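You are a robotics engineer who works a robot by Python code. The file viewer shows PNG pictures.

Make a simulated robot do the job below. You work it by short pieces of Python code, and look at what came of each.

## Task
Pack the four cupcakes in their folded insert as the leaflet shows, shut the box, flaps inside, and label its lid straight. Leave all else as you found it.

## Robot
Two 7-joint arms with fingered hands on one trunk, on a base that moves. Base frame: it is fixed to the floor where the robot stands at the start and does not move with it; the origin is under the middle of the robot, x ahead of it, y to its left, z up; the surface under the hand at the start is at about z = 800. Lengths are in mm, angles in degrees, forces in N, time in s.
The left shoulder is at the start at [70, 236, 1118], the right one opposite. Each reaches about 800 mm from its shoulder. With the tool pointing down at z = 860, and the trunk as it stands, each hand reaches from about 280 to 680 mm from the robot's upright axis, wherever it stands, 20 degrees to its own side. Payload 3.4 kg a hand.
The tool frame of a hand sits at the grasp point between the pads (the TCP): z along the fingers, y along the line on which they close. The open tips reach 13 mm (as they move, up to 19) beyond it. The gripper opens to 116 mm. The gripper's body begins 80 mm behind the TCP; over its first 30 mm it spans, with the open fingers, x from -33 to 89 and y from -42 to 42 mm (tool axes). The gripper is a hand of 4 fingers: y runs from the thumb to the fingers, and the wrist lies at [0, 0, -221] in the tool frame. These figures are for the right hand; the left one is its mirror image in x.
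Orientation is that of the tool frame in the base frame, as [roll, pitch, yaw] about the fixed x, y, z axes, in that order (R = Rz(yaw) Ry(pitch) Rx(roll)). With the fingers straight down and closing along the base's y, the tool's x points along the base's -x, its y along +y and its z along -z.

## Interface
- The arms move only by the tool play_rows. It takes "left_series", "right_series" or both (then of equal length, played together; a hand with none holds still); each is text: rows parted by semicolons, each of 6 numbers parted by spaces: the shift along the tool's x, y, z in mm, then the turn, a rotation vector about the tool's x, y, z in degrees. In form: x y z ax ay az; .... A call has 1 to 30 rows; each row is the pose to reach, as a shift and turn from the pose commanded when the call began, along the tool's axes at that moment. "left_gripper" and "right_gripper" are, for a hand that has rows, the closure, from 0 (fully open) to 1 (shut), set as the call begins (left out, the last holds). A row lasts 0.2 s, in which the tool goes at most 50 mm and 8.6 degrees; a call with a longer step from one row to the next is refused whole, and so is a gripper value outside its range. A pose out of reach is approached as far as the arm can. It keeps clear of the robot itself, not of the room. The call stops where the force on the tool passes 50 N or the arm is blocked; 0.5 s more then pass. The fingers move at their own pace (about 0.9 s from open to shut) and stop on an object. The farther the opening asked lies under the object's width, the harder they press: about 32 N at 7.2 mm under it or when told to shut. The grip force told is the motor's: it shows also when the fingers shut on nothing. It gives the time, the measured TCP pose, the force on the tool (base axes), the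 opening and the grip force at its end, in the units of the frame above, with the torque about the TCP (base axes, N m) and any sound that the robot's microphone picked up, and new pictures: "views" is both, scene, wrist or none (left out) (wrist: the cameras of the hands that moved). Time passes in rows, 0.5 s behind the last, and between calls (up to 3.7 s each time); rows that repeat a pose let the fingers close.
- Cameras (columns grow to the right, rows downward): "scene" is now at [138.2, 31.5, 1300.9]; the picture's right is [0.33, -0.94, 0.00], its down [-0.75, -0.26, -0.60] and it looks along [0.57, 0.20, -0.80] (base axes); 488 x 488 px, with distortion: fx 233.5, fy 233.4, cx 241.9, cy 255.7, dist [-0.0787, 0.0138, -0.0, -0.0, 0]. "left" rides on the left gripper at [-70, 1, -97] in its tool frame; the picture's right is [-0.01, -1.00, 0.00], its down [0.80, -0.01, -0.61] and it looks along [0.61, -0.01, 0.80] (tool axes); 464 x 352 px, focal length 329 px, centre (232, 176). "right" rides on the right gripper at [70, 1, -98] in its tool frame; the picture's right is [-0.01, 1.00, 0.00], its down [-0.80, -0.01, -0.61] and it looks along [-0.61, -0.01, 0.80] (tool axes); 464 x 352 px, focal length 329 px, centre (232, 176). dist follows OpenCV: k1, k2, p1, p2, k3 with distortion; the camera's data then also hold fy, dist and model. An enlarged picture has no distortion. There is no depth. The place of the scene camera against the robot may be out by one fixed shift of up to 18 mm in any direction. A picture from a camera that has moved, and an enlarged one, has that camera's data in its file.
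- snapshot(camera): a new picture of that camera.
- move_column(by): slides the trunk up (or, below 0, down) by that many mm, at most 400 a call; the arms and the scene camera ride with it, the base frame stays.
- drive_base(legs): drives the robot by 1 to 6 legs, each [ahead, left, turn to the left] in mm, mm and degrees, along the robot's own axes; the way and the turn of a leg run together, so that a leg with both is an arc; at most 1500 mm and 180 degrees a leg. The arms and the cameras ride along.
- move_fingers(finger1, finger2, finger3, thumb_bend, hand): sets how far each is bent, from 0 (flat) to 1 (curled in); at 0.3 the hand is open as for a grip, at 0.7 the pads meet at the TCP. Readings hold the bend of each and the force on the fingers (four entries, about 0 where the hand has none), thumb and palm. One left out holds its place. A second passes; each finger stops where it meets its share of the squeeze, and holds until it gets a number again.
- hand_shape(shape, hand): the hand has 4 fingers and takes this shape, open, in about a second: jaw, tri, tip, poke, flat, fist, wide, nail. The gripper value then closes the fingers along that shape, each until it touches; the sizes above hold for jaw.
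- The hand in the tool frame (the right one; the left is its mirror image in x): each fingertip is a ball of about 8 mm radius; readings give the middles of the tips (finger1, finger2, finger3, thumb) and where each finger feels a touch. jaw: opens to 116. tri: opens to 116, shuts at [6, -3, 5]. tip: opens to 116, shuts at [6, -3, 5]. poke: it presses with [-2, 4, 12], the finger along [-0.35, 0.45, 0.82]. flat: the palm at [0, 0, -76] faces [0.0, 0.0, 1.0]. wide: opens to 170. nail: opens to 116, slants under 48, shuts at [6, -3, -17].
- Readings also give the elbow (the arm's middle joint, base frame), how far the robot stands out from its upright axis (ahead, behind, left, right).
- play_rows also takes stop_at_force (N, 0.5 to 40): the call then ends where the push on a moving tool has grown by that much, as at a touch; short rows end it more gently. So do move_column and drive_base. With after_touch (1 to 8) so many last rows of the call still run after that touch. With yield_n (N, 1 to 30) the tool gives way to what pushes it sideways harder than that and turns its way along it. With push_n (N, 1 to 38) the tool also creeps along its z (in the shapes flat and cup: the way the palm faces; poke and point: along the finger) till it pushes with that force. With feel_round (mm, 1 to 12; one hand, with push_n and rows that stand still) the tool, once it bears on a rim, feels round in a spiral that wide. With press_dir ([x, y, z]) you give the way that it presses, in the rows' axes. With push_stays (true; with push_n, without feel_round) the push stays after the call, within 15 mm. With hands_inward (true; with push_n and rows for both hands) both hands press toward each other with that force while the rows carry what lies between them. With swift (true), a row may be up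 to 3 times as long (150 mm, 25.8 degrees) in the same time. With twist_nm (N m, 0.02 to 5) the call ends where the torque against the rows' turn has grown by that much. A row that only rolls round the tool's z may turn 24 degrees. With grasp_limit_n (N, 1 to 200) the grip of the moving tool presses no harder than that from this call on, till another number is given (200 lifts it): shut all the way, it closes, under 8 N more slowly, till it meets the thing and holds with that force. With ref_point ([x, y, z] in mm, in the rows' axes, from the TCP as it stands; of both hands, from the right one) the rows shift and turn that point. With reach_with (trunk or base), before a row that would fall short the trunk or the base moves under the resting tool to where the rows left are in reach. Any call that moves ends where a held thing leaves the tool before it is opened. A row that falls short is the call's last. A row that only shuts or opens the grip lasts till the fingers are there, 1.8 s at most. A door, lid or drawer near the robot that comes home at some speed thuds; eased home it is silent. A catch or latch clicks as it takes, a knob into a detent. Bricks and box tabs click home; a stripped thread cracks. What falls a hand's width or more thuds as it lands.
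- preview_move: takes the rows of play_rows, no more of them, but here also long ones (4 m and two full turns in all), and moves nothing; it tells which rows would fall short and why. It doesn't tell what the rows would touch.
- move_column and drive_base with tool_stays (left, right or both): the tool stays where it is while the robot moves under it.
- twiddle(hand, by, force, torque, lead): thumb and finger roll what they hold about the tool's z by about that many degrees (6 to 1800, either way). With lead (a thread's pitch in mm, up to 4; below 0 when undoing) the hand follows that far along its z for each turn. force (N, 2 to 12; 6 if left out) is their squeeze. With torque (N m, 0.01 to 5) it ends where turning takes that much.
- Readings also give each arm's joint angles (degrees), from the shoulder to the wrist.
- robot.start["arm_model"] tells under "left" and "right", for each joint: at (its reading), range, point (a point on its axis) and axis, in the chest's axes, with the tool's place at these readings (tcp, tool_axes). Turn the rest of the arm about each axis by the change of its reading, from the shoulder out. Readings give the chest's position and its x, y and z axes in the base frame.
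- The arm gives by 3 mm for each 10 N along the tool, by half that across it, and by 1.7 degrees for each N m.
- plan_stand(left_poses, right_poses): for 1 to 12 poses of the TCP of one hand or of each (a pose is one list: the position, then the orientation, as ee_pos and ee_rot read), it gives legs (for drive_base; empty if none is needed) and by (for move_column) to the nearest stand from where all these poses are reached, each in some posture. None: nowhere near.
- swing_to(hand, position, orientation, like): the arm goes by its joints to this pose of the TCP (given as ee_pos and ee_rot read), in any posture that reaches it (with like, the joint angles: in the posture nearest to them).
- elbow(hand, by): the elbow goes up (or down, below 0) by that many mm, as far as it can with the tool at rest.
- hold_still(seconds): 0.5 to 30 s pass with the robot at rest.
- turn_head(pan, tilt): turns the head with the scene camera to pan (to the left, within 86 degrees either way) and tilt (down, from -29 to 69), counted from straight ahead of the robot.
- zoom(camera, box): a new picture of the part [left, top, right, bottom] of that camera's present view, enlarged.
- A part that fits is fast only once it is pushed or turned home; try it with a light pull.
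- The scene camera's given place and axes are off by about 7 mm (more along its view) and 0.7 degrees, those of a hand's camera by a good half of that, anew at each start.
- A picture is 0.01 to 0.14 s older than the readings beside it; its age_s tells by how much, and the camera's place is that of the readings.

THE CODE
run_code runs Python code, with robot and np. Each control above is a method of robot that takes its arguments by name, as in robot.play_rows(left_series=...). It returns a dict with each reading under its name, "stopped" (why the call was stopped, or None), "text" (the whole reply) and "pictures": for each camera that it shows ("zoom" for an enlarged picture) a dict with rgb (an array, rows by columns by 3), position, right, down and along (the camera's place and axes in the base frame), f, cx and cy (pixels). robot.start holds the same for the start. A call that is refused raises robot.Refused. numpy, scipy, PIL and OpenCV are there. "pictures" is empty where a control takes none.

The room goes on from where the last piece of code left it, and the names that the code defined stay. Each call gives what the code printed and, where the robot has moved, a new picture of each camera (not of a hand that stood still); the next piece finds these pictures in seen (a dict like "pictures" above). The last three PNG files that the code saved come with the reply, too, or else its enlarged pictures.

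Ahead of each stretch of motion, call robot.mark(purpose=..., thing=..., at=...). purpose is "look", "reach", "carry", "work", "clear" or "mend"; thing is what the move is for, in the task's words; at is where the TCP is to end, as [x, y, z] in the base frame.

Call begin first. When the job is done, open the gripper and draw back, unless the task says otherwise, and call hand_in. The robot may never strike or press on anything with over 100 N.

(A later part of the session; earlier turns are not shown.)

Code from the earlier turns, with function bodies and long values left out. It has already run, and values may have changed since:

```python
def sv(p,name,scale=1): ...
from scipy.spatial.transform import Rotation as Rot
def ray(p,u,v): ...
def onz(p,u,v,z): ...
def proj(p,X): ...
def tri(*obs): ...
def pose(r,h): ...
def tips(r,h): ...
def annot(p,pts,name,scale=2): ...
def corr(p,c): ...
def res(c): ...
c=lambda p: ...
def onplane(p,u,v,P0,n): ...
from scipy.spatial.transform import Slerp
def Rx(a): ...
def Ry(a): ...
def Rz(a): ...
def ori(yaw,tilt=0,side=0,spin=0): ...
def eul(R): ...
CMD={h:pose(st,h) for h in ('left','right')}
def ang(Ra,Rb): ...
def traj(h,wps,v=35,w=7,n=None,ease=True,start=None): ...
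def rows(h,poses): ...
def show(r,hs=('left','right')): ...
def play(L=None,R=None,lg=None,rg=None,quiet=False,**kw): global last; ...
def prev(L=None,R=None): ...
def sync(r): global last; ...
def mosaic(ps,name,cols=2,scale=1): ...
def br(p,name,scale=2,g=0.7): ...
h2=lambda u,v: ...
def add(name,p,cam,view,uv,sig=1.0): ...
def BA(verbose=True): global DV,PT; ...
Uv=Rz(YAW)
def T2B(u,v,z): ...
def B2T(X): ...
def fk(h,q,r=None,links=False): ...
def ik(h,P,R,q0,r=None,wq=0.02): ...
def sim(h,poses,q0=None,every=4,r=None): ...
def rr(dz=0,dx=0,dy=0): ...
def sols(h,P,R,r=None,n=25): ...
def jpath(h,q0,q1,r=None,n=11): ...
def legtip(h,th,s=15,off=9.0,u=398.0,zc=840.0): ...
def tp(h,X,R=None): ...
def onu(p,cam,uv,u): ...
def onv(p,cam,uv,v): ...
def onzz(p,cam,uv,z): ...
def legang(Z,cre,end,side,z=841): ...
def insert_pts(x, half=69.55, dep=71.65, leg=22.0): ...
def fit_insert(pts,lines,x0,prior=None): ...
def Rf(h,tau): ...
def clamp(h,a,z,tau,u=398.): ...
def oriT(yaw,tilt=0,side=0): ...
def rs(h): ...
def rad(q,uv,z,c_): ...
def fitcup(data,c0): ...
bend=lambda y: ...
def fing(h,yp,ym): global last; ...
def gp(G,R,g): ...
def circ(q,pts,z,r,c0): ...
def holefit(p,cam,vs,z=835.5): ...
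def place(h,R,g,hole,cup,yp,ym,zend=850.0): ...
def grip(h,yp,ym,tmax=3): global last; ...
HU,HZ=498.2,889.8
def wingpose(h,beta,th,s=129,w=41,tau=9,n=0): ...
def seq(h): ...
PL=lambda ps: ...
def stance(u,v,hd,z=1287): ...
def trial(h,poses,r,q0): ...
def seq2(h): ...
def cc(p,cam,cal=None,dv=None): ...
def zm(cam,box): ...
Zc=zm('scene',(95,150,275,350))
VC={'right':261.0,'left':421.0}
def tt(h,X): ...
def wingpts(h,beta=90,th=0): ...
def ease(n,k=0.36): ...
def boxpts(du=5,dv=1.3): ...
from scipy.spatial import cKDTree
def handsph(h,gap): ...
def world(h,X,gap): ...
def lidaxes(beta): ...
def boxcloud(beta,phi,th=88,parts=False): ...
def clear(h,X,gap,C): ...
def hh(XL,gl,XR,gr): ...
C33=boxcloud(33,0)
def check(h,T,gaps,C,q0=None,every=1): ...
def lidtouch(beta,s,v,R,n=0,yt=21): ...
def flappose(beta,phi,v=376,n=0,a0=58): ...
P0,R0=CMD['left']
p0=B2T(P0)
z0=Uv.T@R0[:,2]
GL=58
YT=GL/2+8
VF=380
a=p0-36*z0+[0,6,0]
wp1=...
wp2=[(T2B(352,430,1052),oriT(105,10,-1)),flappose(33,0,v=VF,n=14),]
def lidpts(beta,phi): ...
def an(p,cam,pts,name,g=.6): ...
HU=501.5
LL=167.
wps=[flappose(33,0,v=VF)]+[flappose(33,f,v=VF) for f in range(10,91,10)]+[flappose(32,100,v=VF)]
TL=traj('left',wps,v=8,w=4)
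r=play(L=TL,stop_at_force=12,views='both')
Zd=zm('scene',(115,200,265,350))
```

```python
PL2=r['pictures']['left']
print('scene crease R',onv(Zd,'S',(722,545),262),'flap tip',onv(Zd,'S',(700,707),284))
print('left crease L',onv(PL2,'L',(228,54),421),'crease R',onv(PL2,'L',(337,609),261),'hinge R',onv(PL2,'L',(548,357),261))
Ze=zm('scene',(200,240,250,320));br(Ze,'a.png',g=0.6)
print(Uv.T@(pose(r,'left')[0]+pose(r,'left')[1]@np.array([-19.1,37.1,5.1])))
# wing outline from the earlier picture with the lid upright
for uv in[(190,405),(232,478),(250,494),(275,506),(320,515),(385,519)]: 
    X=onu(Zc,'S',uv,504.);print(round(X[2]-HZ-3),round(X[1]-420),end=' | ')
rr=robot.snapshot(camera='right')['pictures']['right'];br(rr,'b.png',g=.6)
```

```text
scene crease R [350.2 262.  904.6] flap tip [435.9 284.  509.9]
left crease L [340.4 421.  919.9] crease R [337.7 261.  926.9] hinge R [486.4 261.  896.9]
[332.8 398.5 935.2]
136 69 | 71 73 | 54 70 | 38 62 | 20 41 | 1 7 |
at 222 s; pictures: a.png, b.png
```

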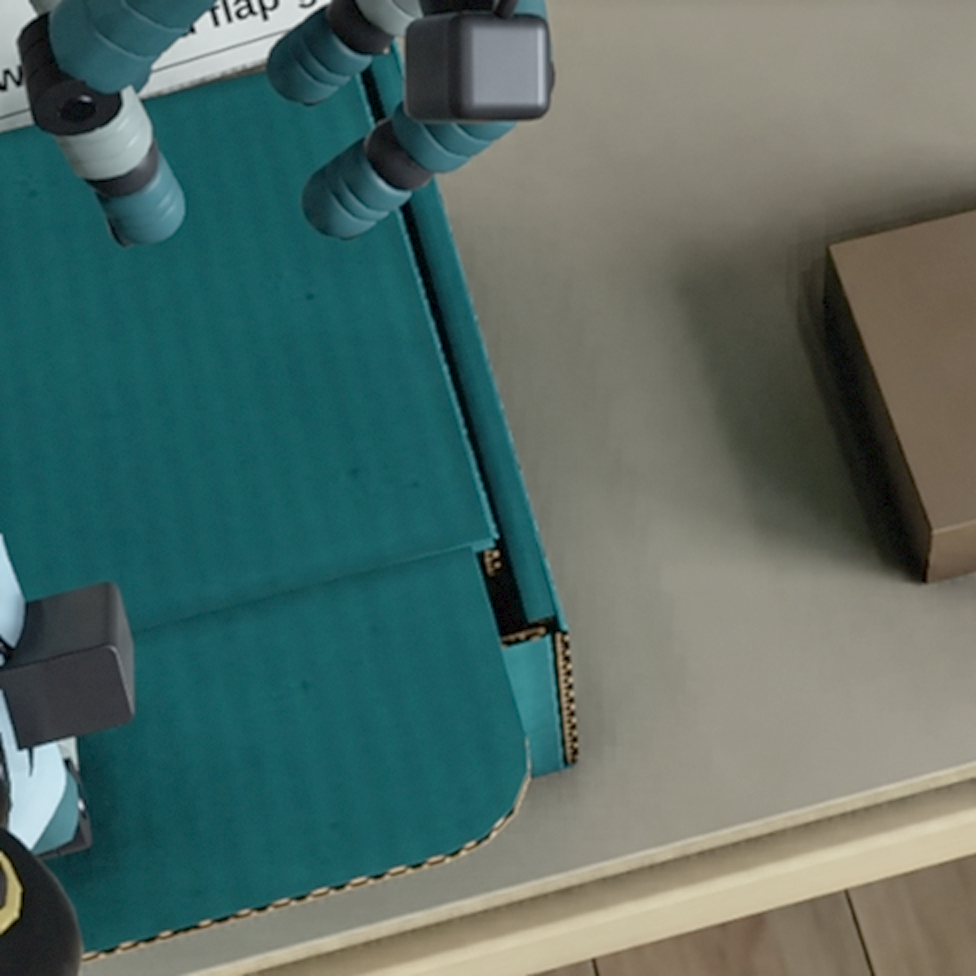

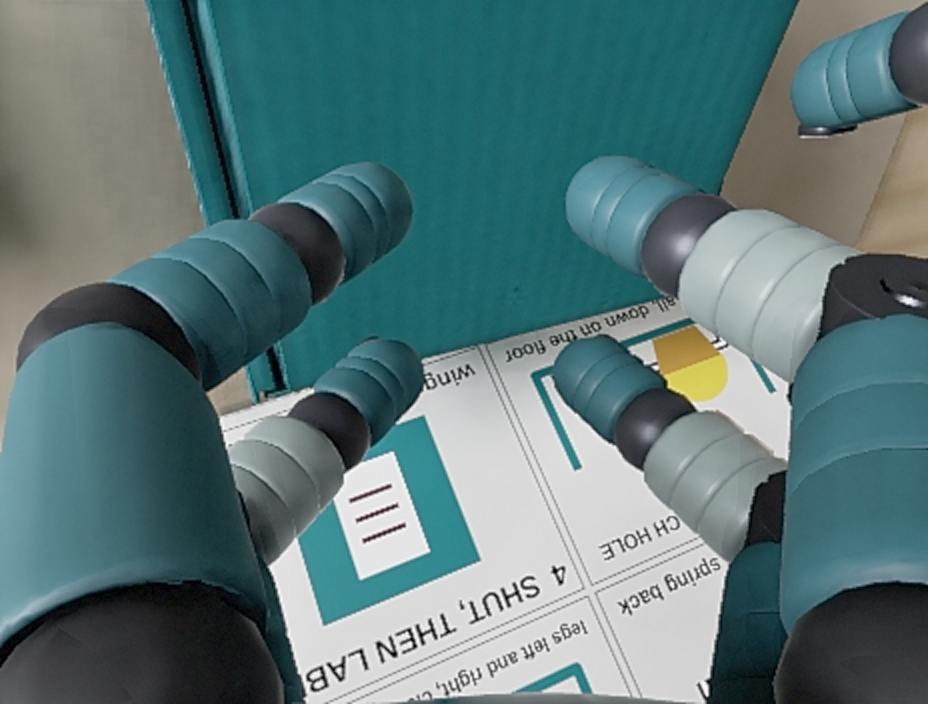

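```python
sync(r)
WS=np.array([0,20,38,54]);WW=np.array([0,41,62,70])
def boxcloud(beta,phi,th=87):
    es,ed=lidaxes(beta);H=np.array([HU,0,HZ]);f=np.radians(phi);ef=np.cos(f)*es+np.sin(f)*ed
    g=lambda a,b,st=2.5:np.linspace(a,b,int(abs(b-a)/st)+1)
    D={}
    D['lid']=np.array([H+s*es+[0,v,0] for s in g(0,LL) for v in g(260,422)])
    ins=lambda a:0 if a<51 else 22-np.sqrt(max(0,22**2-(a-51)**2))
    D['flap']=np.array([H+LL*es+a*ef+[0,v,0] for a in g(0,73) for v in g(264+ins(a),418-ins(a))])
    for h,sg in(('left',1),('right',-1)):
        t=np.radians(th);ew=np.cos(t)*np.array([0,sg,0])+np.sin(t)*ed
        D['wing'+h[0]]=np.array([H+[0,VC[h],0]+s*es+w*ew for w in g(0,70) for s in g(np.interp(w,WW,WS),161-25*w/70)])
    D['walls']=WALLS
    return {k:(v if k=='walls' else cKDTree(v)) for k,v in D.items()}
WALLS=C33['walls']
def lowtip(beta,s,w,gam,v=None):
    es,ed=lidaxes(beta);R=oriT(90,gam);c=np.array([HU,VF if v is None else v,HZ])+s*es+w*ed
    return (Uv@c-R@np.array([0,YT,4.8]),R)
GR=100;YR=58
es,ed=lidaxes(38);pp=np.radians(16);ya=np.radians(12)
z=np.array([0,1.,0])*np.cos(pp)+ed*np.sin(pp);x=es;y=np.cross(z,x)
z,x=z*np.cos(ya)+x*np.sin(ya),x*np.cos(ya)-z*np.sin(ya)
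RP=Uv@np.array([x,y,z]).T
def prop(u,v,z): return (T2B(u,v,z)-RP@np.array([-19,-YR,4.8]),RP)
Xp=prop(362,267,899);print(B2T(Xp[0]),[B2T(Xp[0]+RP@np.array([a,b,4.8])) for a in(19,-19) for b in(YR,-YR)])
for b,f in[(43,0),(38,0),(38,40),(38,80),(38,100),(38,112),(38,125)]: print(b,f,clear('right',prop(362,267,903 if b>40 else 899),GR,boxcloud(b,f)))
Xpre=prop(362,236,905)
sl=Slerp([0,1],Rot.from_matrix(np.array([CMD['right'][1],RP])))
print(ang(CMD['right'][1],RP),B2T(Xpre[0]))
wpR=[(T2B(405,232,985),sl(.3).as_matrix()),(T2B(390,208,965),sl(.75).as_matrix()),Xpre]
wpL=[lowtip(12.3,215,-16,52),lowtip(12.3,253,-13,57),lowtip(12.3,257,8,60),lowtip(12.3,245,17,60),lowtip(12.3,224,14,58),lowtip(22,223,9.5,50),lowtip(33,223,9.5,42),lowtip(43,223,9.5,34)]
TL=traj('left',wpL,v=14,w=5);n=len(TL);print(n)
TR=traj('right',wpR,n=n)
def betaof(X):
    c=B2T(X[0]+X[1]@np.array([0,YT,4.8]));d=c-[HU,0,HZ];rad=np.hypot(d[0],d[2]);b=np.degrees(np.arctan2(d[2],-d[0])+np.arcsin(9.5/rad));return b,rad
Cs=[boxcloud(max(12.3,betaof(X)[0]) if i>n*.42 else 12.3,0) for i,X in enumerate(TL)]
qL=check('left',TL,GL,Cs,every=2);qR=check('right',TR,GR,Cs,every=2)
print([round(hh(a,GL,b,GR)) for a,b in zip(TL,TR)])
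prev(L=TL,R=TR)
```

```text
[383.9 274.7 955.6] [array([ 402.7,  291.4, 1011.5]), array([334.1, 259.4, 923.6]), array([430.7, 299. , 986.9]), array([362., 267., 899.])]
43 0 {'lid': 15, 'flap': 17, 'wingl': 115, 'wingr': 3, 'walls': 5}
38 0 {'lid': 23, 'flap': 28, 'wingl': 117, 'wingr': -4, 'walls': 1}
38 40 {'lid': 23, 'flap': 28, 'wingl': 117, 'wingr': -4, 'walls': 1}
38 80 {'lid': 23, 'flap': 21, 'wingl': 117, 'wingr': -4, 'walls': 1}
38 100 {'lid': 23, 'flap': 6, 'wingl': 117, 'wingr': -4, 'walls': 1}
38 112 {'lid': 23, 'flap': 12, 'wingl': 117, 'wingr': -4, 'walls': 1}
38 125 {'lid': 23, 'flap': 16, 'wingl': 117, 'wingr': -4, 'walls': 1}
69.61219514244839 [383.9 243.7 961.6]
23
0 [347.7 379.7 969.7] [  95.   22. -132.  130.   22.  -84.  -50.] e0 {'lid': 9, 'flap': 1, 'wingl': 23, 'wingr': 93, 'walls': 42}
2 [333.  379.9 976.9] [  94.   21. -132.  133.   21.  -88.  -48.] e0 {'lid': 23, 'flap': 5, 'wingl': 35, 'wingr': 97, 'walls': 51}
4 [314.9 380.  983.1] [  93.   19. -133.  136.   19.  -94.  -46.] e0 {'lid': 40, 'flap': 7, 'wingl': 50, 'wingr': 105, 'walls': 63}
6 [289.7 380.  988.2] [  90.   16. -134.  139.   16. -102.  -43.] e0 {'lid': 63, 'flap': 6, 'wingl': 72, 'wingr': 118, 'walls': 81}
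8 [267.3 380.  984.3] [  86.   11. -137.  139.   12. -111.  -39.] e0 {'lid': 81, 'flap': 8, 'wingl': 89, 'wingr': 129, 'walls': 92}
10 [276.  380.  959.3] [  83.    9. -140.  133.    9. -109.  -37.] e0 {'lid': 65, 'flap': 7, 'wingl': 73, 'wingr': 118, 'walls': 71}
12 [301.  380.  963.6] [  89.   14. -137.  133.   13. -100.  -41.] e0 {'lid': 45, 'flap': -2, 'wingl': 55, 'wingr': 108, 'walls': 55}
14 [311.5 380.  996.3] [  96.   20. -131.  138.   23.  -93.  -47.] e0 {'lid': 47, 'flap': -1, 'wingl': 57, 'wingr': 109, 'walls': 78}
16 [ 324.5  380.  1018.8] [ 101.   26. -125.  139.   33.  -86.  -54.] e0 {'lid': 47, 'flap': 0, 'wingl': 57, 'wingr': 109, 'walls': 96}
18 [ 337.1  380.  1036. ] [ 105.   29. -121.  137.   42.  -81.  -61.] e0 {'lid': 47, 'flap': 0, 'wingl': 57, 'wingr': 109, 'walls': 112}
20 [ 348.8  380.  1049. ] [ 107.   32. -118.  135.   50.  -77.  -68.] e0 {'lid': 47, 'flap': 0, 'wingl': 57, 'wingr': 109, 'walls': 126}
22 [ 359.9  380.  1059.6] [ 109.   33. -116.  132.   56.  -75.  -74.] e0 {'lid': 47, 'flap': 0, 'wingl': 57, 'wingr': 109, 'walls': 137}
0 [414.7 286.5 987.2] [ 80.  29. -94.  88.  95. -62. -35.] e0 {'lid': 43, 'flap': 63, 'wingl': 112, 'wingr': 43, 'walls': 63}
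2 [412.6 270.8 987. ] [ 78.  33. -92.  88. 100. -62. -39.] e0 {'lid': 49, 'flap': 66, 'wingl': 126, 'wingr': 49, 'walls': 63}
4 [410.1 253.7 986.5] [ 75.  37. -90.  87. 105. -62. -45.] e0 {'lid': 57, 'flap': 72, 'wingl': 142, 'wingr': 58, 'walls': 66}
6 [407.  237.7 985.6] [ 72.  39. -87.  85. 111. -64. -51.] e0 {'lid': 66, 'flap': 77, 'wingl': 159, 'wingr': 67, 'walls': 70}
8 [402.6 227.3 983.8] [ 68.  41. -84.  82. 118. -66. -56.] e0 {'lid': 69, 'flap': 78, 'wingl': 171, 'wingr': 70, 'walls': 70}
10 [397.4 218.6 978.6] [ 64.  41. -82.  77. 125. -69. -62.] e0 {'lid': 69, 'flap': 78, 'wingl': 179, 'wingr': 70, 'walls': 68}
12 [392.9 211.9 971.8] [ 60.  40. -79.  71. 132. -72. -68.] e0 {'lid': 69, 'flap': 76, 'wingl': 185, 'wingr': 70, 'walls': 64}
14 [390.3 208.4 966.4] [ 56.  38. -77.  64. 138. -77. -72.] e0 {'lid': 66, 'flap': 75, 'wingl': 183, 'wingr': 66, 'walls': 59}
16 [389.6 209.7 964.1] [ 54.  35. -75.  57. 142. -82. -74.] e0 {'lid': 53, 'flap': 60, 'wingl': 180, 'wingr': 53, 'walls': 52}
18 [387.6 219.5 962.8] [ 52.  32. -74.  52. 146. -84. -75.] e0 {'lid': 39, 'flap': 45, 'wingl': 170, 'wingr': 39, 'walls': 38}
20 [385.5 231.7 962. ] [ 51.  29. -73.  48. 148. -86. -76.] e0 {'lid': 27, 'flap': 30, 'wingl': 157, 'wingr': 27, 'walls': 23}
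22 [383.9 243.7 961.6] [ 49.  26. -73.  45. 150. -88. -76.] e0 {'lid': 17, 'flap': 18, 'wingl': 146, 'wingr': 16, 'walls': 11}
[14, 24, 35, 47, 61, 76, 92, 107, 119, 128, 125, 119, 117, 116, 117, 118, 118, 116, 113, 109, 106, 103, 101]
every row is in reach
left fingertips at the last pose, as now bent (base frame): [[443.0, 271.0, 1034.0], [430.0, 235.0, 1034.0], [489.0, 215.0, 1075.0], [501.0, 251.0, 1075.0]]
right fingertips at the last pose, as now bent (base frame): [[442.0, 116.0, 988.0], [471.0, 113.0, 964.0], [444.0, 110.0, 932.0], [416.0, 112.0, 956.0]]
at 222 s; pictures: scene
```

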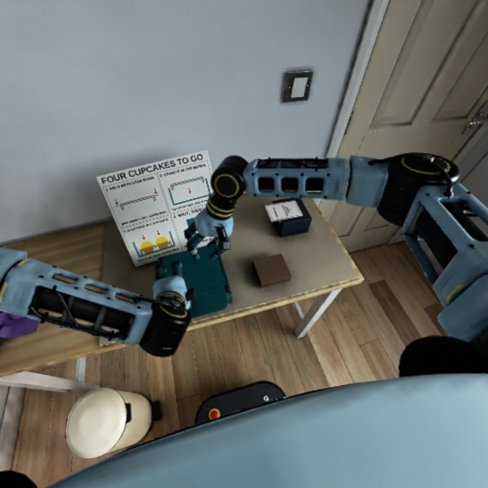

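```python
wpL=[lowtip(12.3,215,-17,49),lowtip(12.3,253,-14,52),lowtip(12.3,258,8,54),lowtip(12.3,246,19,55),lowtip(12.3,224,16,55),lowtip(22,223,9.5,49),lowtip(33,223,9.5,41),lowtip(44.5,223,9.5,33)]
TL=traj('left',wpL,v=14,w=5);n=len(TL);TR=traj('right',wpR,n=n)
prev(L=TL,R=TR)
robot.mark(purpose='mend',thing='the box lid that sank before its flap was folded',at=[float(x) for x in TL[-1][0]])
r=play(L=TL,R=TR,rg=1-GR/116,views='both')
for h in('left','right'): print(B2T(pose(r,h)[0]),B2T(CMD[h][0]),r[h+'_fingertips'])
Zd=zm('scene',(115,200,265,350))
an(Zd,'S',lidpts(44,0)+boxpts()+wingpts('right',44,87),'a.png');an(r['pictures']['right'],'R',lidpts(44,0)+boxpts()+wingpts('right',44,87),'b.png')
```

```text
every row is in reach
left fingertips at the last pose, as now bent (base frame): [[447.0, 270.0, 1038.0], [434.0, 234.0, 1039.0], [493.0, 213.0, 1078.0], [505.0, 249.0, 1078.0]]
right fingertips at the last pose, as now bent (base frame): [[442.0, 116.0, 988.0], [471.0, 113.0, 964.0], [444.0, 110.0, 932.0], [416.0, 112.0, 956.0]]
t 228.5 stopped: None
  left pos [466.5, 241.2, 1062.6] rot [-147.0, 0.4, -108.9] F [-0.6, -0.3, -0.1] M [0.01, -0.02, 0.03] gap 58.3 grip 0.0 ff [0.2, 0.2, 0.0, 0.1, 0.0, 0.1] 
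    q [109.4, 32.3, -115.6, 130.3, 58.8, -74.2, -74.9] elbow [431.1, 548.9, 1359.7]
  right pos [443.8, 107.3, 960.1] rot [96.4, -40.5, 176.3] F [0.0, 0.1, 0.3] M [0.01, 0.03, -0.01] gap 99.6 grip 0.1 ff [0.0, 0.0, 0.0, 0.0, 0.0, 0.0] 
    q [45.1, 24.3, -61.7, 45.2, 140.9, -89.4, -72.8] elbow [169.7, -81.3, 1115.8]
  * left joints allow a turn about the tool's z of [120.0, -330.0]
  * right joints allow a turn about the tool's z of [250.0, -100.0]
[ 364.5  378.  1062.6] [ 364.2  380.  1063.5] [[-19.1, 37.1, 5.1], [19.1, 37.1, 4.2], [18.7, -37.1, 4.3], [-19.1, -37.9, 5.0]]
[386.  243.9 960.1] [383.9 243.7 961.6] [[18.6, 57.7, 5.2], [-18.6, 57.8, 5.1], [-18.7, -58.5, 5.0], [17.9, -56.9, 5.2]]
at 229 s; pictures: scene, right, left, a.png, b.png
```

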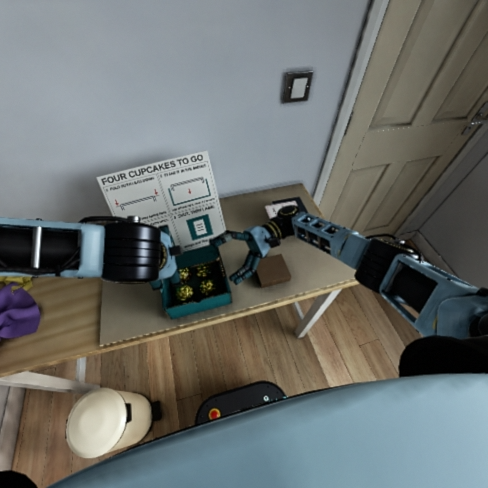

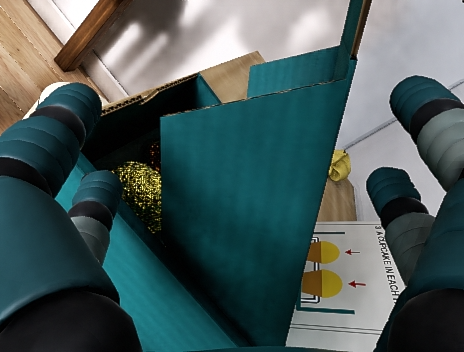

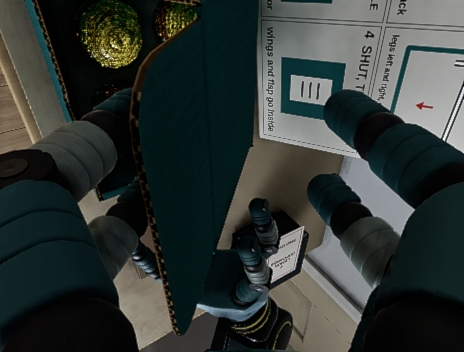

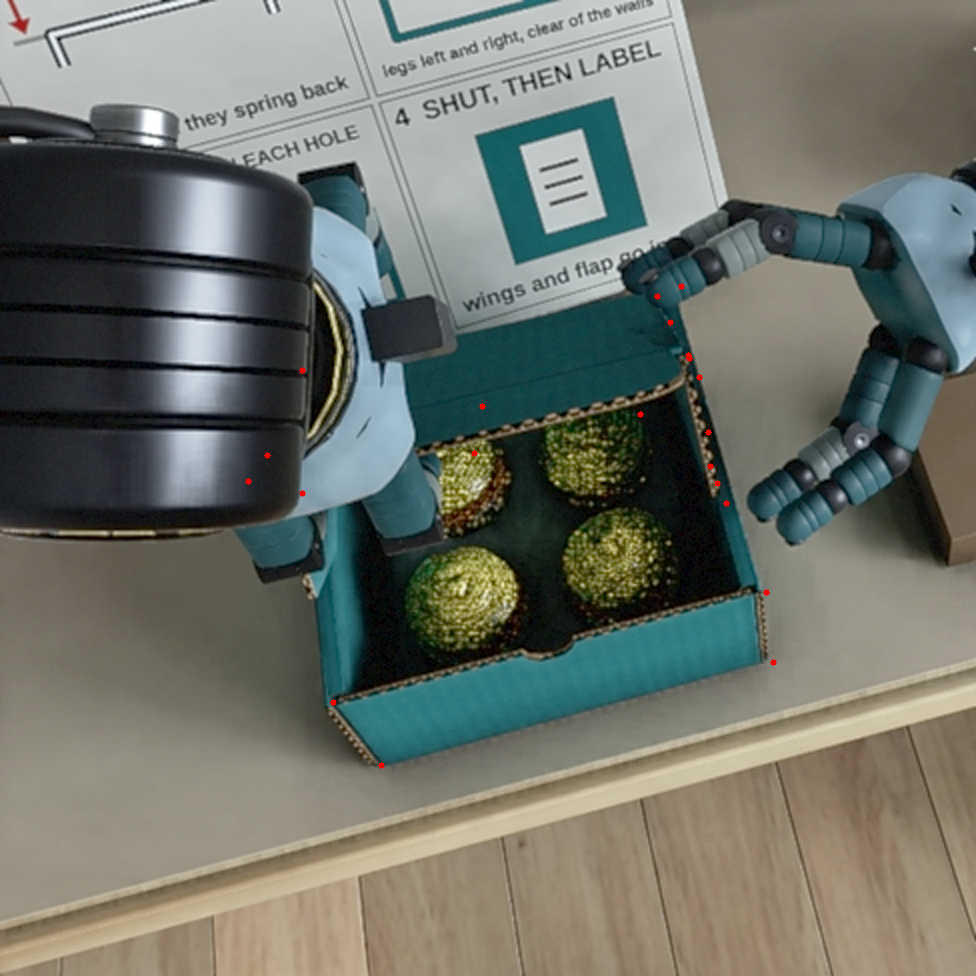

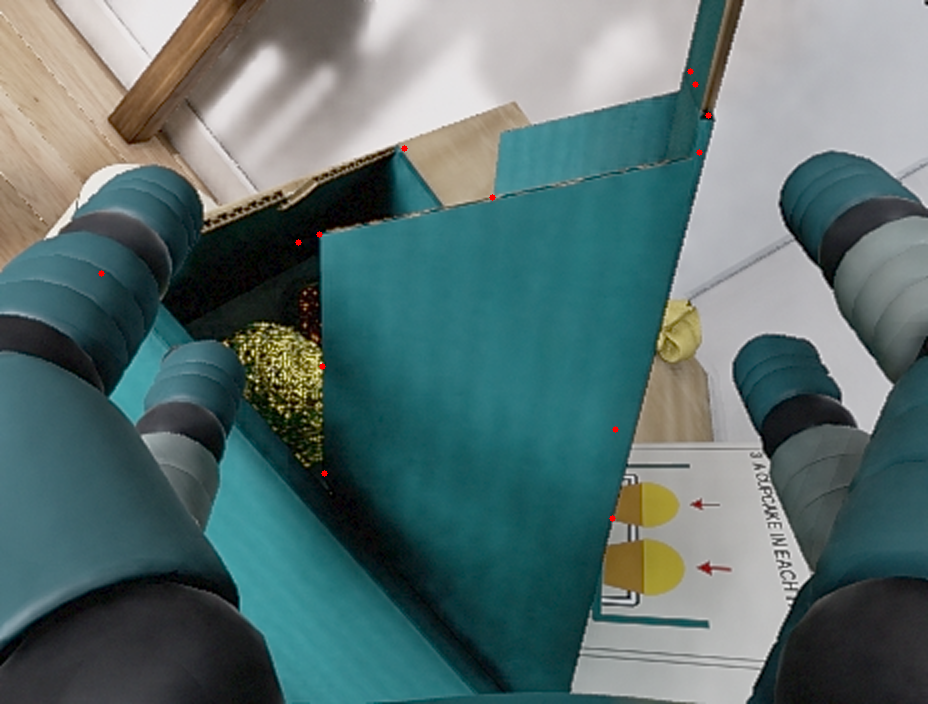

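```python
sync(r)
T1=traj('right',[prop(362,262,904),prop(362,267,902.5)],v=12,ease=False)
T2=[prop(362,267,z) for z in(901,899.5,898,896.5,895,893.5)]
robot.mark(purpose='work',thing='the right wing and wall of the box, to prop the lid',at=[float(x) for x in prop(362,267,898)[0]])
r=play(R=T1+T2,stop_at_force=3,views='both')
X=pose(r,'right');print([B2T(X[0]+X[1]@np.array(t)) for t in r['right_fingertips']],r['left_finger forces'])
Zd=zm('scene',(115,200,265,350))
an(Zd,'S',boxpts(),'a.png')
```

```text
t 231.7 stopped: stopped in row 9 (right hand): the force on the tool changed by as much as was asked; the commanded pose now lies on the row's line, as far along as the tool got
  right pos [453.3, 138.3, 954.8] rot [96.5, -40.7, 176.3] F [-0.3, -0.1, 1.6] M [-0.02, 0.0, 0.01] gap 99.4 grip 0.0 ff [0.0, 0.0, 1.2, 0.1, 0.0, 0.0] 
    q [44.7, 20.0, -61.4, 43.4, 139.1, -87.1, -72.7] elbow [180.4, -69.4, 1111.3]
  * right_touch [None, None, [-24.0, -62.9, -12.6], None]
  * right joints allow a turn about the tool's z of [250.0, -100.0]
  * stopped in row 9 (right hand) the force on the tool changed by as much as was asked; the commanded pose now lies on the row's line, as far along as the tool got
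[array([ 404.1,  293.6, 1009.9]), array([431.5, 300.8, 985.8]), array([364.4, 269.4, 898.4]), array([336.3, 261.9, 923.2])] [0.1, 0.1, 0.0, 0.0, 0.0, 0.0]
at 232 s; pictures: scene, right, a.png
```

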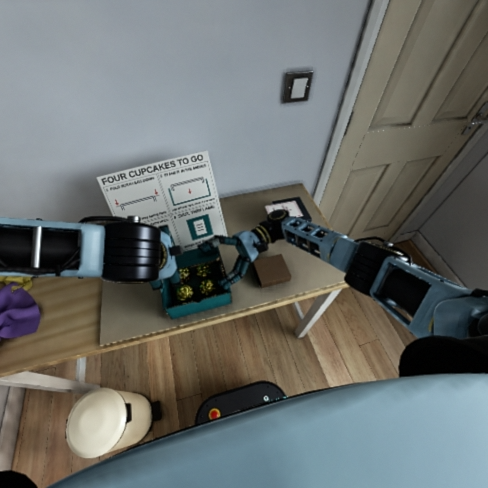

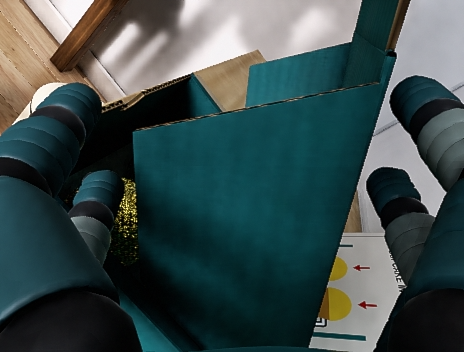

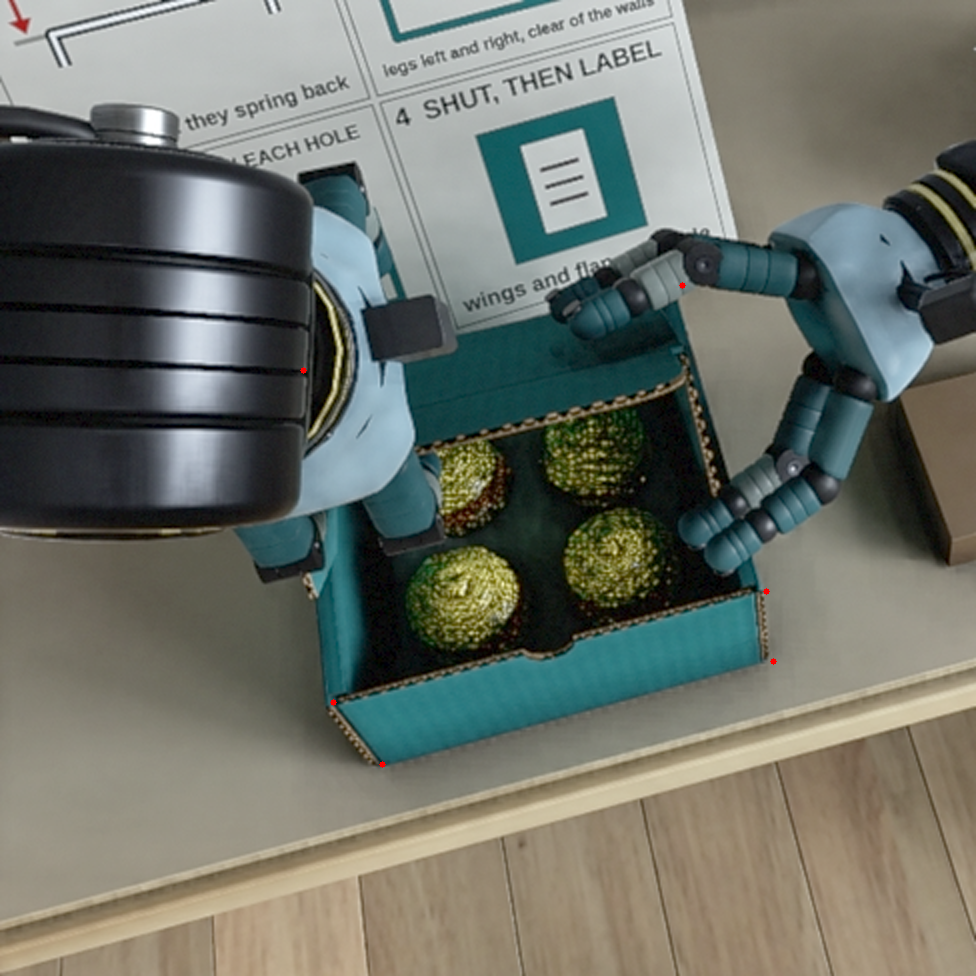

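```python
sync(r)
def sw(a,phi,n=0):
    f=np.radians(phi);return LL+a*np.cos(f)+(9.5+n)*np.sin(f),a*np.sin(f)-(9.5+n)*np.cos(f)
B1=38.5;PH=112;AE=47
s_e,w_e=sw(AE,PH)
cg=np.degrees(np.arccos((w_e+11)/(2*YT)));print('lower ball',s_e,w_e,'cage angle',cg,'upper s',s_e-2*YT*np.sin(np.radians(cg)))
gend=90-cg-B1;print('gamma end',gend)
def fold(phi):
    k=phi/PH;gam=16+(gend-16)*k+10*np.sin(np.pi*k);a=60+(AE-60)*k
    return lowtip(B1,*sw(a,phi),gam)
wpa=[lowtip(44.5,246,12,31),lowtip(44.5,257,2,28),lowtip(44.5,252,-15,24),lowtip(44.5,229,-15,20),lowtip(42,227,-9.5,18),fold(0)]
wpb=[fold(f) for f in list(range(10,101,10))+[PH]]
TL=traj('left',wpa+wpb,v=11,w=4);print(len(TL))
for X,C in zip(wpa,[boxcloud(44.5,0)]*4+[boxcloud(42,0),boxcloud(B1,0)]): print(clear('left',X,GL,C),round(hh(X,GL,CMD['right'],GR)))
for f in(20,40,60,80,100,112): C=boxcloud(B1,f);print(f,clear('left',fold(f),GL,C),round(hh(fold(f),GL,CMD['right'],GR)),clear('right',CMD['right'],GR,C)['flap'])
TR=[(CMD['right'][0]-np.array([0,0,min(1.2,.4*(i+1))]),CMD['right'][1]) for i in range(len(TL))]
prev(L=TL,R=TR)
```

```text
lower ball 158.20173672783662 47.13640380209018 cage angle 38.22128740334545 upper s 112.41791258698623
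gamma end 13.27871259665455
24
{'lid': 70, 'flap': 4, 'wingl': 79, 'wingr': 122, 'walls': 157} 92
{'lid': 81, 'flap': 8, 'wingl': 89, 'wingr': 129, 'walls': 171} 101
{'lid': 77, 'flap': 10, 'wingl': 85, 'wingr': 127, 'walls': 179} 102
{'lid': 54, 'flap': 6, 'wingl': 64, 'wingr': 112, 'walls': 164} 85
{'lid': 51, 'flap': 0, 'wingl': 61, 'wingr': 111, 'walls': 151} 76
{'lid': 51, 'flap': 0, 'wingl': 61, 'wingr': 111, 'walls': 141} 68
20 {'lid': 47, 'flap': 0, 'wingl': 53, 'wingr': 107, 'walls': 124} 63 28
40 {'lid': 31, 'flap': 0, 'wingl': 38, 'wingr': 99, 'walls': 105} 58 28
60 {'lid': 15, 'flap': 0, 'wingl': 24, 'wingr': 94, 'walls': 87} 55 28
80 {'lid': 7, 'flap': 0, 'wingl': 18, 'wingr': 92, 'walls': 70} 52 22
100 {'lid': 2, 'flap': 0, 'wingl': 15, 'wingr': 91, 'walls': 58} 48 6
112 {'lid': 2, 'flap': 0, 'wingl': 15, 'wingr': 91, 'walls': 55} 44 11
every row is in reach
left fingertips at the last pose, as now bent (base frame): [[459.0, 267.0, 951.0], [446.0, 231.0, 952.0], [515.0, 208.0, 968.0], [527.0, 244.0, 968.0]]
right fingertips at the last pose, as now bent (base frame): [[474.0, 148.0, 1007.0], [503.0, 147.0, 983.0], [429.0, 139.0, 896.0], [400.0, 140.0, 920.0]]
at 232 s; pictures: scene
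```

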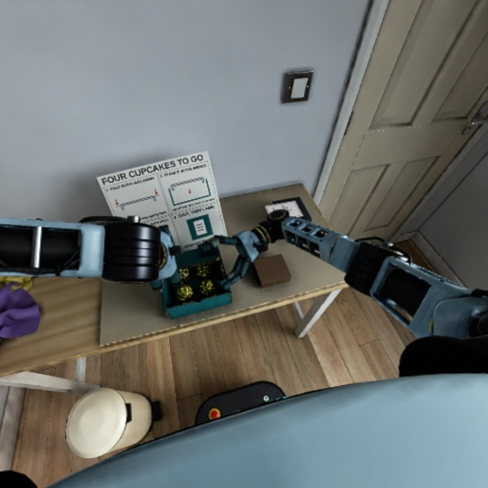

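```python
gend+=3
wpb=[fold(f) for f in list(range(10,101,10))+[PH]]
TL=traj('left',wpa+wpb,v=11,w=4)
TR=[(CMD['right'][0]-np.array([0,0,min(1.2,.4*(i+1))]),CMD['right'][1]) for i in range(len(TL))]
robot.mark(purpose='work',thing='the front flap of the box',at=[float(x) for x in TL[-1][0]])
r=play(L=TL,R=TR,stop_at_force=14,views='both')
for h in('left','right'): X=pose(r,h);print([B2T(X[0]+X[1]@np.array(t)) for t in r[h+'_fingertips']])
Zd=zm('scene',(115,200,265,350))
an(Zd,'S',lidpts(B1,PH)+boxpts(),'a.png');an(r['pictures']['right'],'R',lidpts(B1,PH)+boxpts()+wingpts('right',B1,87),'b.png');an(r['pictures']['left'],'L',lidpts(B1,PH)+boxpts()+wingpts('left',B1,87),'c.png')
```

```text
t 240.9 stopped: None
  left pos [481.9, 238.6, 967.4] rot [-163.7, -0.2, -108.5] F [-1.9, 1.6, 2.8] M [0.02, 0.12, -0.02] gap 58.0 grip 0.0 ff [0.9, 2.1, 0.0, 0.0, 0.0, 0.0] 
    q [98.9, 28.6, -118.9, 111.4, 70.3, -62.8, -90.5] elbow [440.4, 534.2, 1312.5]
  right pos [453.2, 138.3, 954.8] rot [96.6, -40.7, 176.3] F [1.9, 0.0, 7.1] M [-0.12, 0.11, -0.02] gap 99.6 grip 0.0 ff [0.1, 0.0, 11.3, 0.1, 0.0, 0.0] 
    q [44.9, 20.1, -61.3, 43.5, 139.1, -87.1, -72.4] elbow [181.3, -64.8, 1105.5]
  * left_touch [[-19.5, 32.0, 8.5], [20.1, 31.9, 7.8], None, None]
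  * right_touch [None, None, [-23.8, -63.2, -13.4], None]
  * left joints allow a turn about the tool's z of [80.0, -330.0]
  * right joints allow a turn about the tool's z of [250.0, -100.0]
[array([344.5, 398.7, 953.1]), array([345.6, 361.2, 953. ]), array([416.8, 362. , 973.8]), array([417.7, 399.8, 973.2])]
[array([ 404. ,  293.6, 1009.9]), array([431.3, 300.9, 985.8]), array([362.2, 268.8, 899.2]), array([336.2, 261.8, 923.2])]
at 241 s; pictures: scene, left, a.png, b.png, c.png
```

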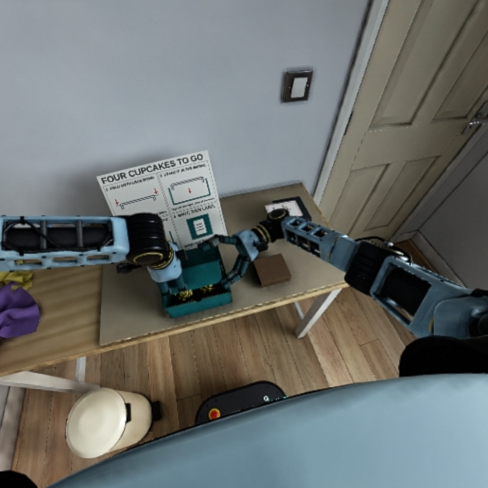

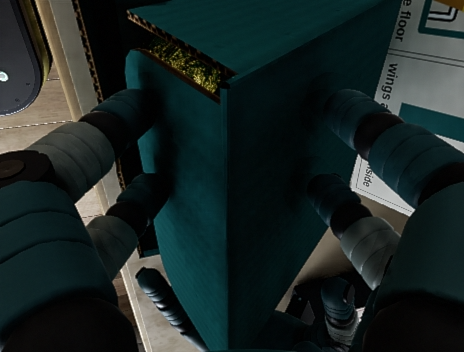

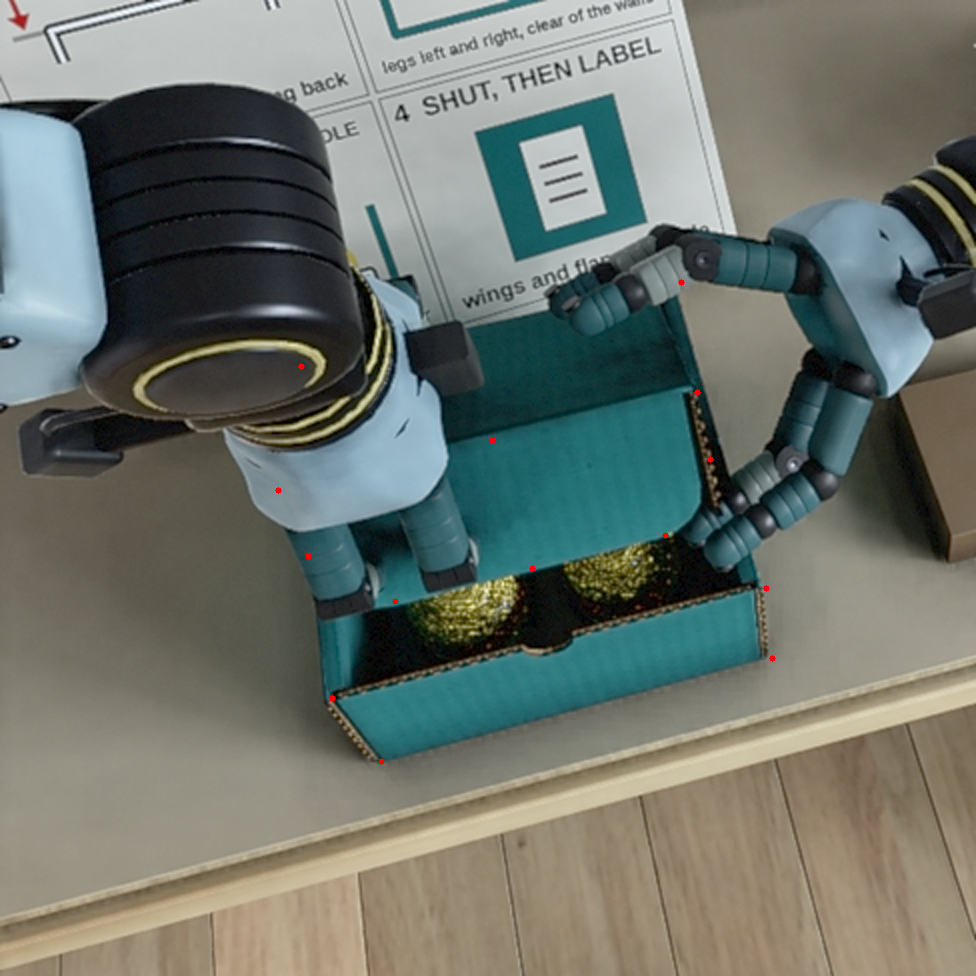

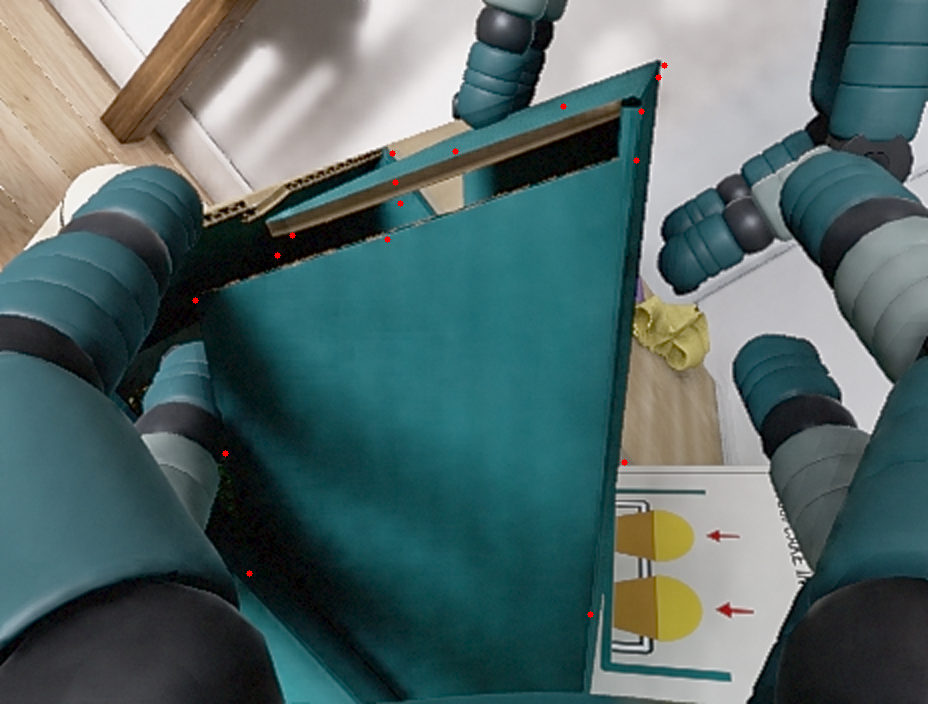

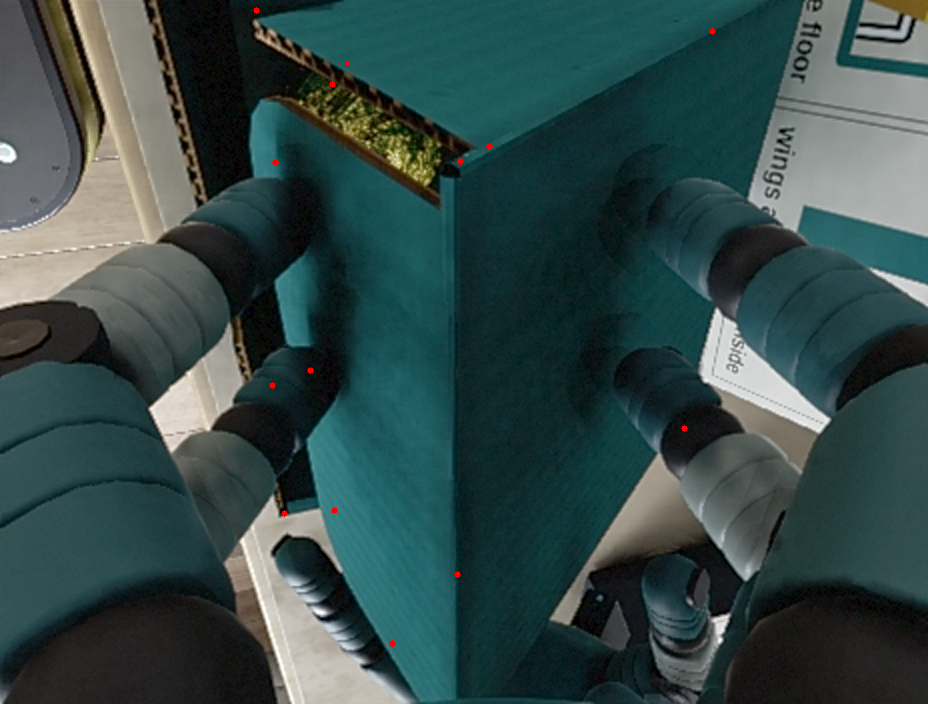

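```python
PR3=r['pictures']['right'] if 'right' in r['pictures'] else None
for nm,uv,v in[('flap root',(622,108),264.5),('flap mid',(400,188),264.5),('flap end',(268,232),274),('wing corner',(203,295),256),('wing root',(620,160),260)]:
    X=onv(PR3,'R',uv,v);d=X-[HU,0,HZ];es,ed=lidaxes(38);print(nm,X,'s,w',d@es,d@ed,'rad',np.hypot(d[0],d[2]))
for uv in[(480,585),(600,553),(660,538)]:
    P=cc(Zd,'S');o=P['position'];q=onz(P,*h2(*uv),920.);print('scene flap tip at z=920',B2T(q),B2T(onz(P,*h2(*uv),925.)))
print('front wall inner top',onzz(Zd,'S',(450,664),889.8),onzz(Zd,'S',(650,612),889.8))
```

```text
flap root [369.2 264.5 991.7] s,w 166.97601847790187 1.1208932596688568 rad 166.97978065751613
flap mid [358.7 264.5 959.2] s,w 155.2312680991423 33.19926604329655 rad 158.74173320674493
flap end [348.8 274.  928.4] s,w 144.11829069170108 63.568463458072166 rad 157.51517786650882
wing corner [352.2 256.  923. ] s,w 138.120124419641 65.73941267066299 rad 152.96679099719927
wing root [374.3 260.  988.5] s,w 161.0325945786056 0.5567473765054419 rad 161.0335570133095
scene flap tip at z=920 [350.5 363.2 920. ] [347.8 362.6 925. ]
scene flap tip at z=920 [351.5 312.9 920. ] [348.9 312.7 925. ]
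scene flap tip at z=920 [351.6 287.3 920. ] [348.9 287.3 925. ]
front wall inner top [333.5 384.4 889.8] [334.  298.5 889.8]
at 241 s; pictures: none, as the robot has not moved
```

```python
cR=CMD['right']
CMD['left']=pose(r,'left')
def cage(beta,dg=0): return lowtip(beta,s_e,w_e,90-cg-beta+dg)
off=[(0,0,1.2),(-2,-1,2.4),(-6,-4,2.8),(-9,-11,3),(-11,-22,3.5),(-12,-34,5),(-12,-46,8),(-12,-56,12),(-12,-62,15),(-12,-64,16)]
TR=[(cR[0]+Uv@np.array(o,float),cR[1]) for o in off]
TL=[cage(B1,d) for d in(2.2,1.0,-.3,-1.3)]+[cage(B1-.3,-1.6)]
TL+= [cage(B1-.3+(21-B1+.3)*e,-1.6) for e in ease(9)]
print(B2T(CMD['left'][0]),[B2T(X[0]) for X in TL[::3]])
print(clear('left',TL[-1],GL,boxcloud(21,110)))
prev(L=TL,R=TR)
robot.mark(purpose='work',thing='the box lid with its flap',at=[float(x) for x in TL[-1][0]])
r=play(L=TL,R=TR,stop_at_force=14,views='both')
for h in('left',): X=pose(r,h);print([B2T(X[0]+X[1]@np.array(t)) for t in r[h+'_fingertips']])
Zd=zm('scene',(115,200,265,350))
an(Zd,'S',lidpts(21,110)+boxpts(),'a.png');an(r['pictures']['right'],'R',lidpts(21,110)+boxpts()+wingpts('right',21,87),'b.png');an(r['pictures']['left'],'L',lidpts(21,110)+boxpts(),'c.png')
```

```text
[380.  380.5 967.4] [array([382.7, 380. , 965.9]), array([383.5, 380. , 963.8]), array([379.7, 380. , 957. ]), array([372.4, 380. , 941.6]), array([367.7, 380. , 927.7])]
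{'lid': 0, 'flap': -2, 'wingl': 15, 'wingr': 91, 'walls': 5}
every row is in reach
left fingertips at the last pose, as now bent (base frame): [[449.0, 270.0, 902.0], [438.0, 234.0, 902.0], [499.0, 213.0, 937.0], [511.0, 249.0, 937.0]]
right fingertips at the last pose, as now bent (base frame): [[442.0, 92.0, 1023.0], [471.0, 90.0, 998.0], [396.0, 82.0, 910.0], [369.0, 83.0, 935.0]]
t 245.5 stopped: None
  left pos [471.8, 241.5, 924.3] rot [-150.9, 0.2, -108.8] F [-0.7, 0.7, 2.0] M [0.01, -0.03, -0.02] gap 58.3 grip 0.1 ff [0.4, 1.7, 0.2, 0.0, 1.5, 0.0] 
    q [92.0, 26.0, -125.4, 116.8, 42.2, -65.3, -70.0] elbow [443.5, 526.1, 1282.6]
  right pos [420.1, 81.5, 966.1] rot [96.3, -40.6, 176.3] F [-0.2, -0.8, 0.3] M [0.0, 0.01, -0.04] gap 99.6 grip 0.1 ff [0.0, 0.0, 0.0, 0.0, 0.0, 0.1] 
    q [42.1, 30.7, -59.2, 52.0, 140.8, -90.5, -71.8] elbow [145.3, -103.8, 1114.4]
  * left_touch [[-18.0, 30.9, 8.7], [19.4, 31.2, 8.3], None, [-17.9, -31.3, 9.1]]
  * left joints allow a turn about the tool's z of [120.0, -330.0]
  * right joints allow a turn about the tool's z of [250.0, -100.0]
[array([339.3, 398.4, 901.9]), array([339.7, 361.3, 902.4]), array([404.9, 360.8, 939.5]), array([403.7, 397.9, 937.1])]
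at 246 s; pictures: scene, right, left, a.png, b.png, c.png
```

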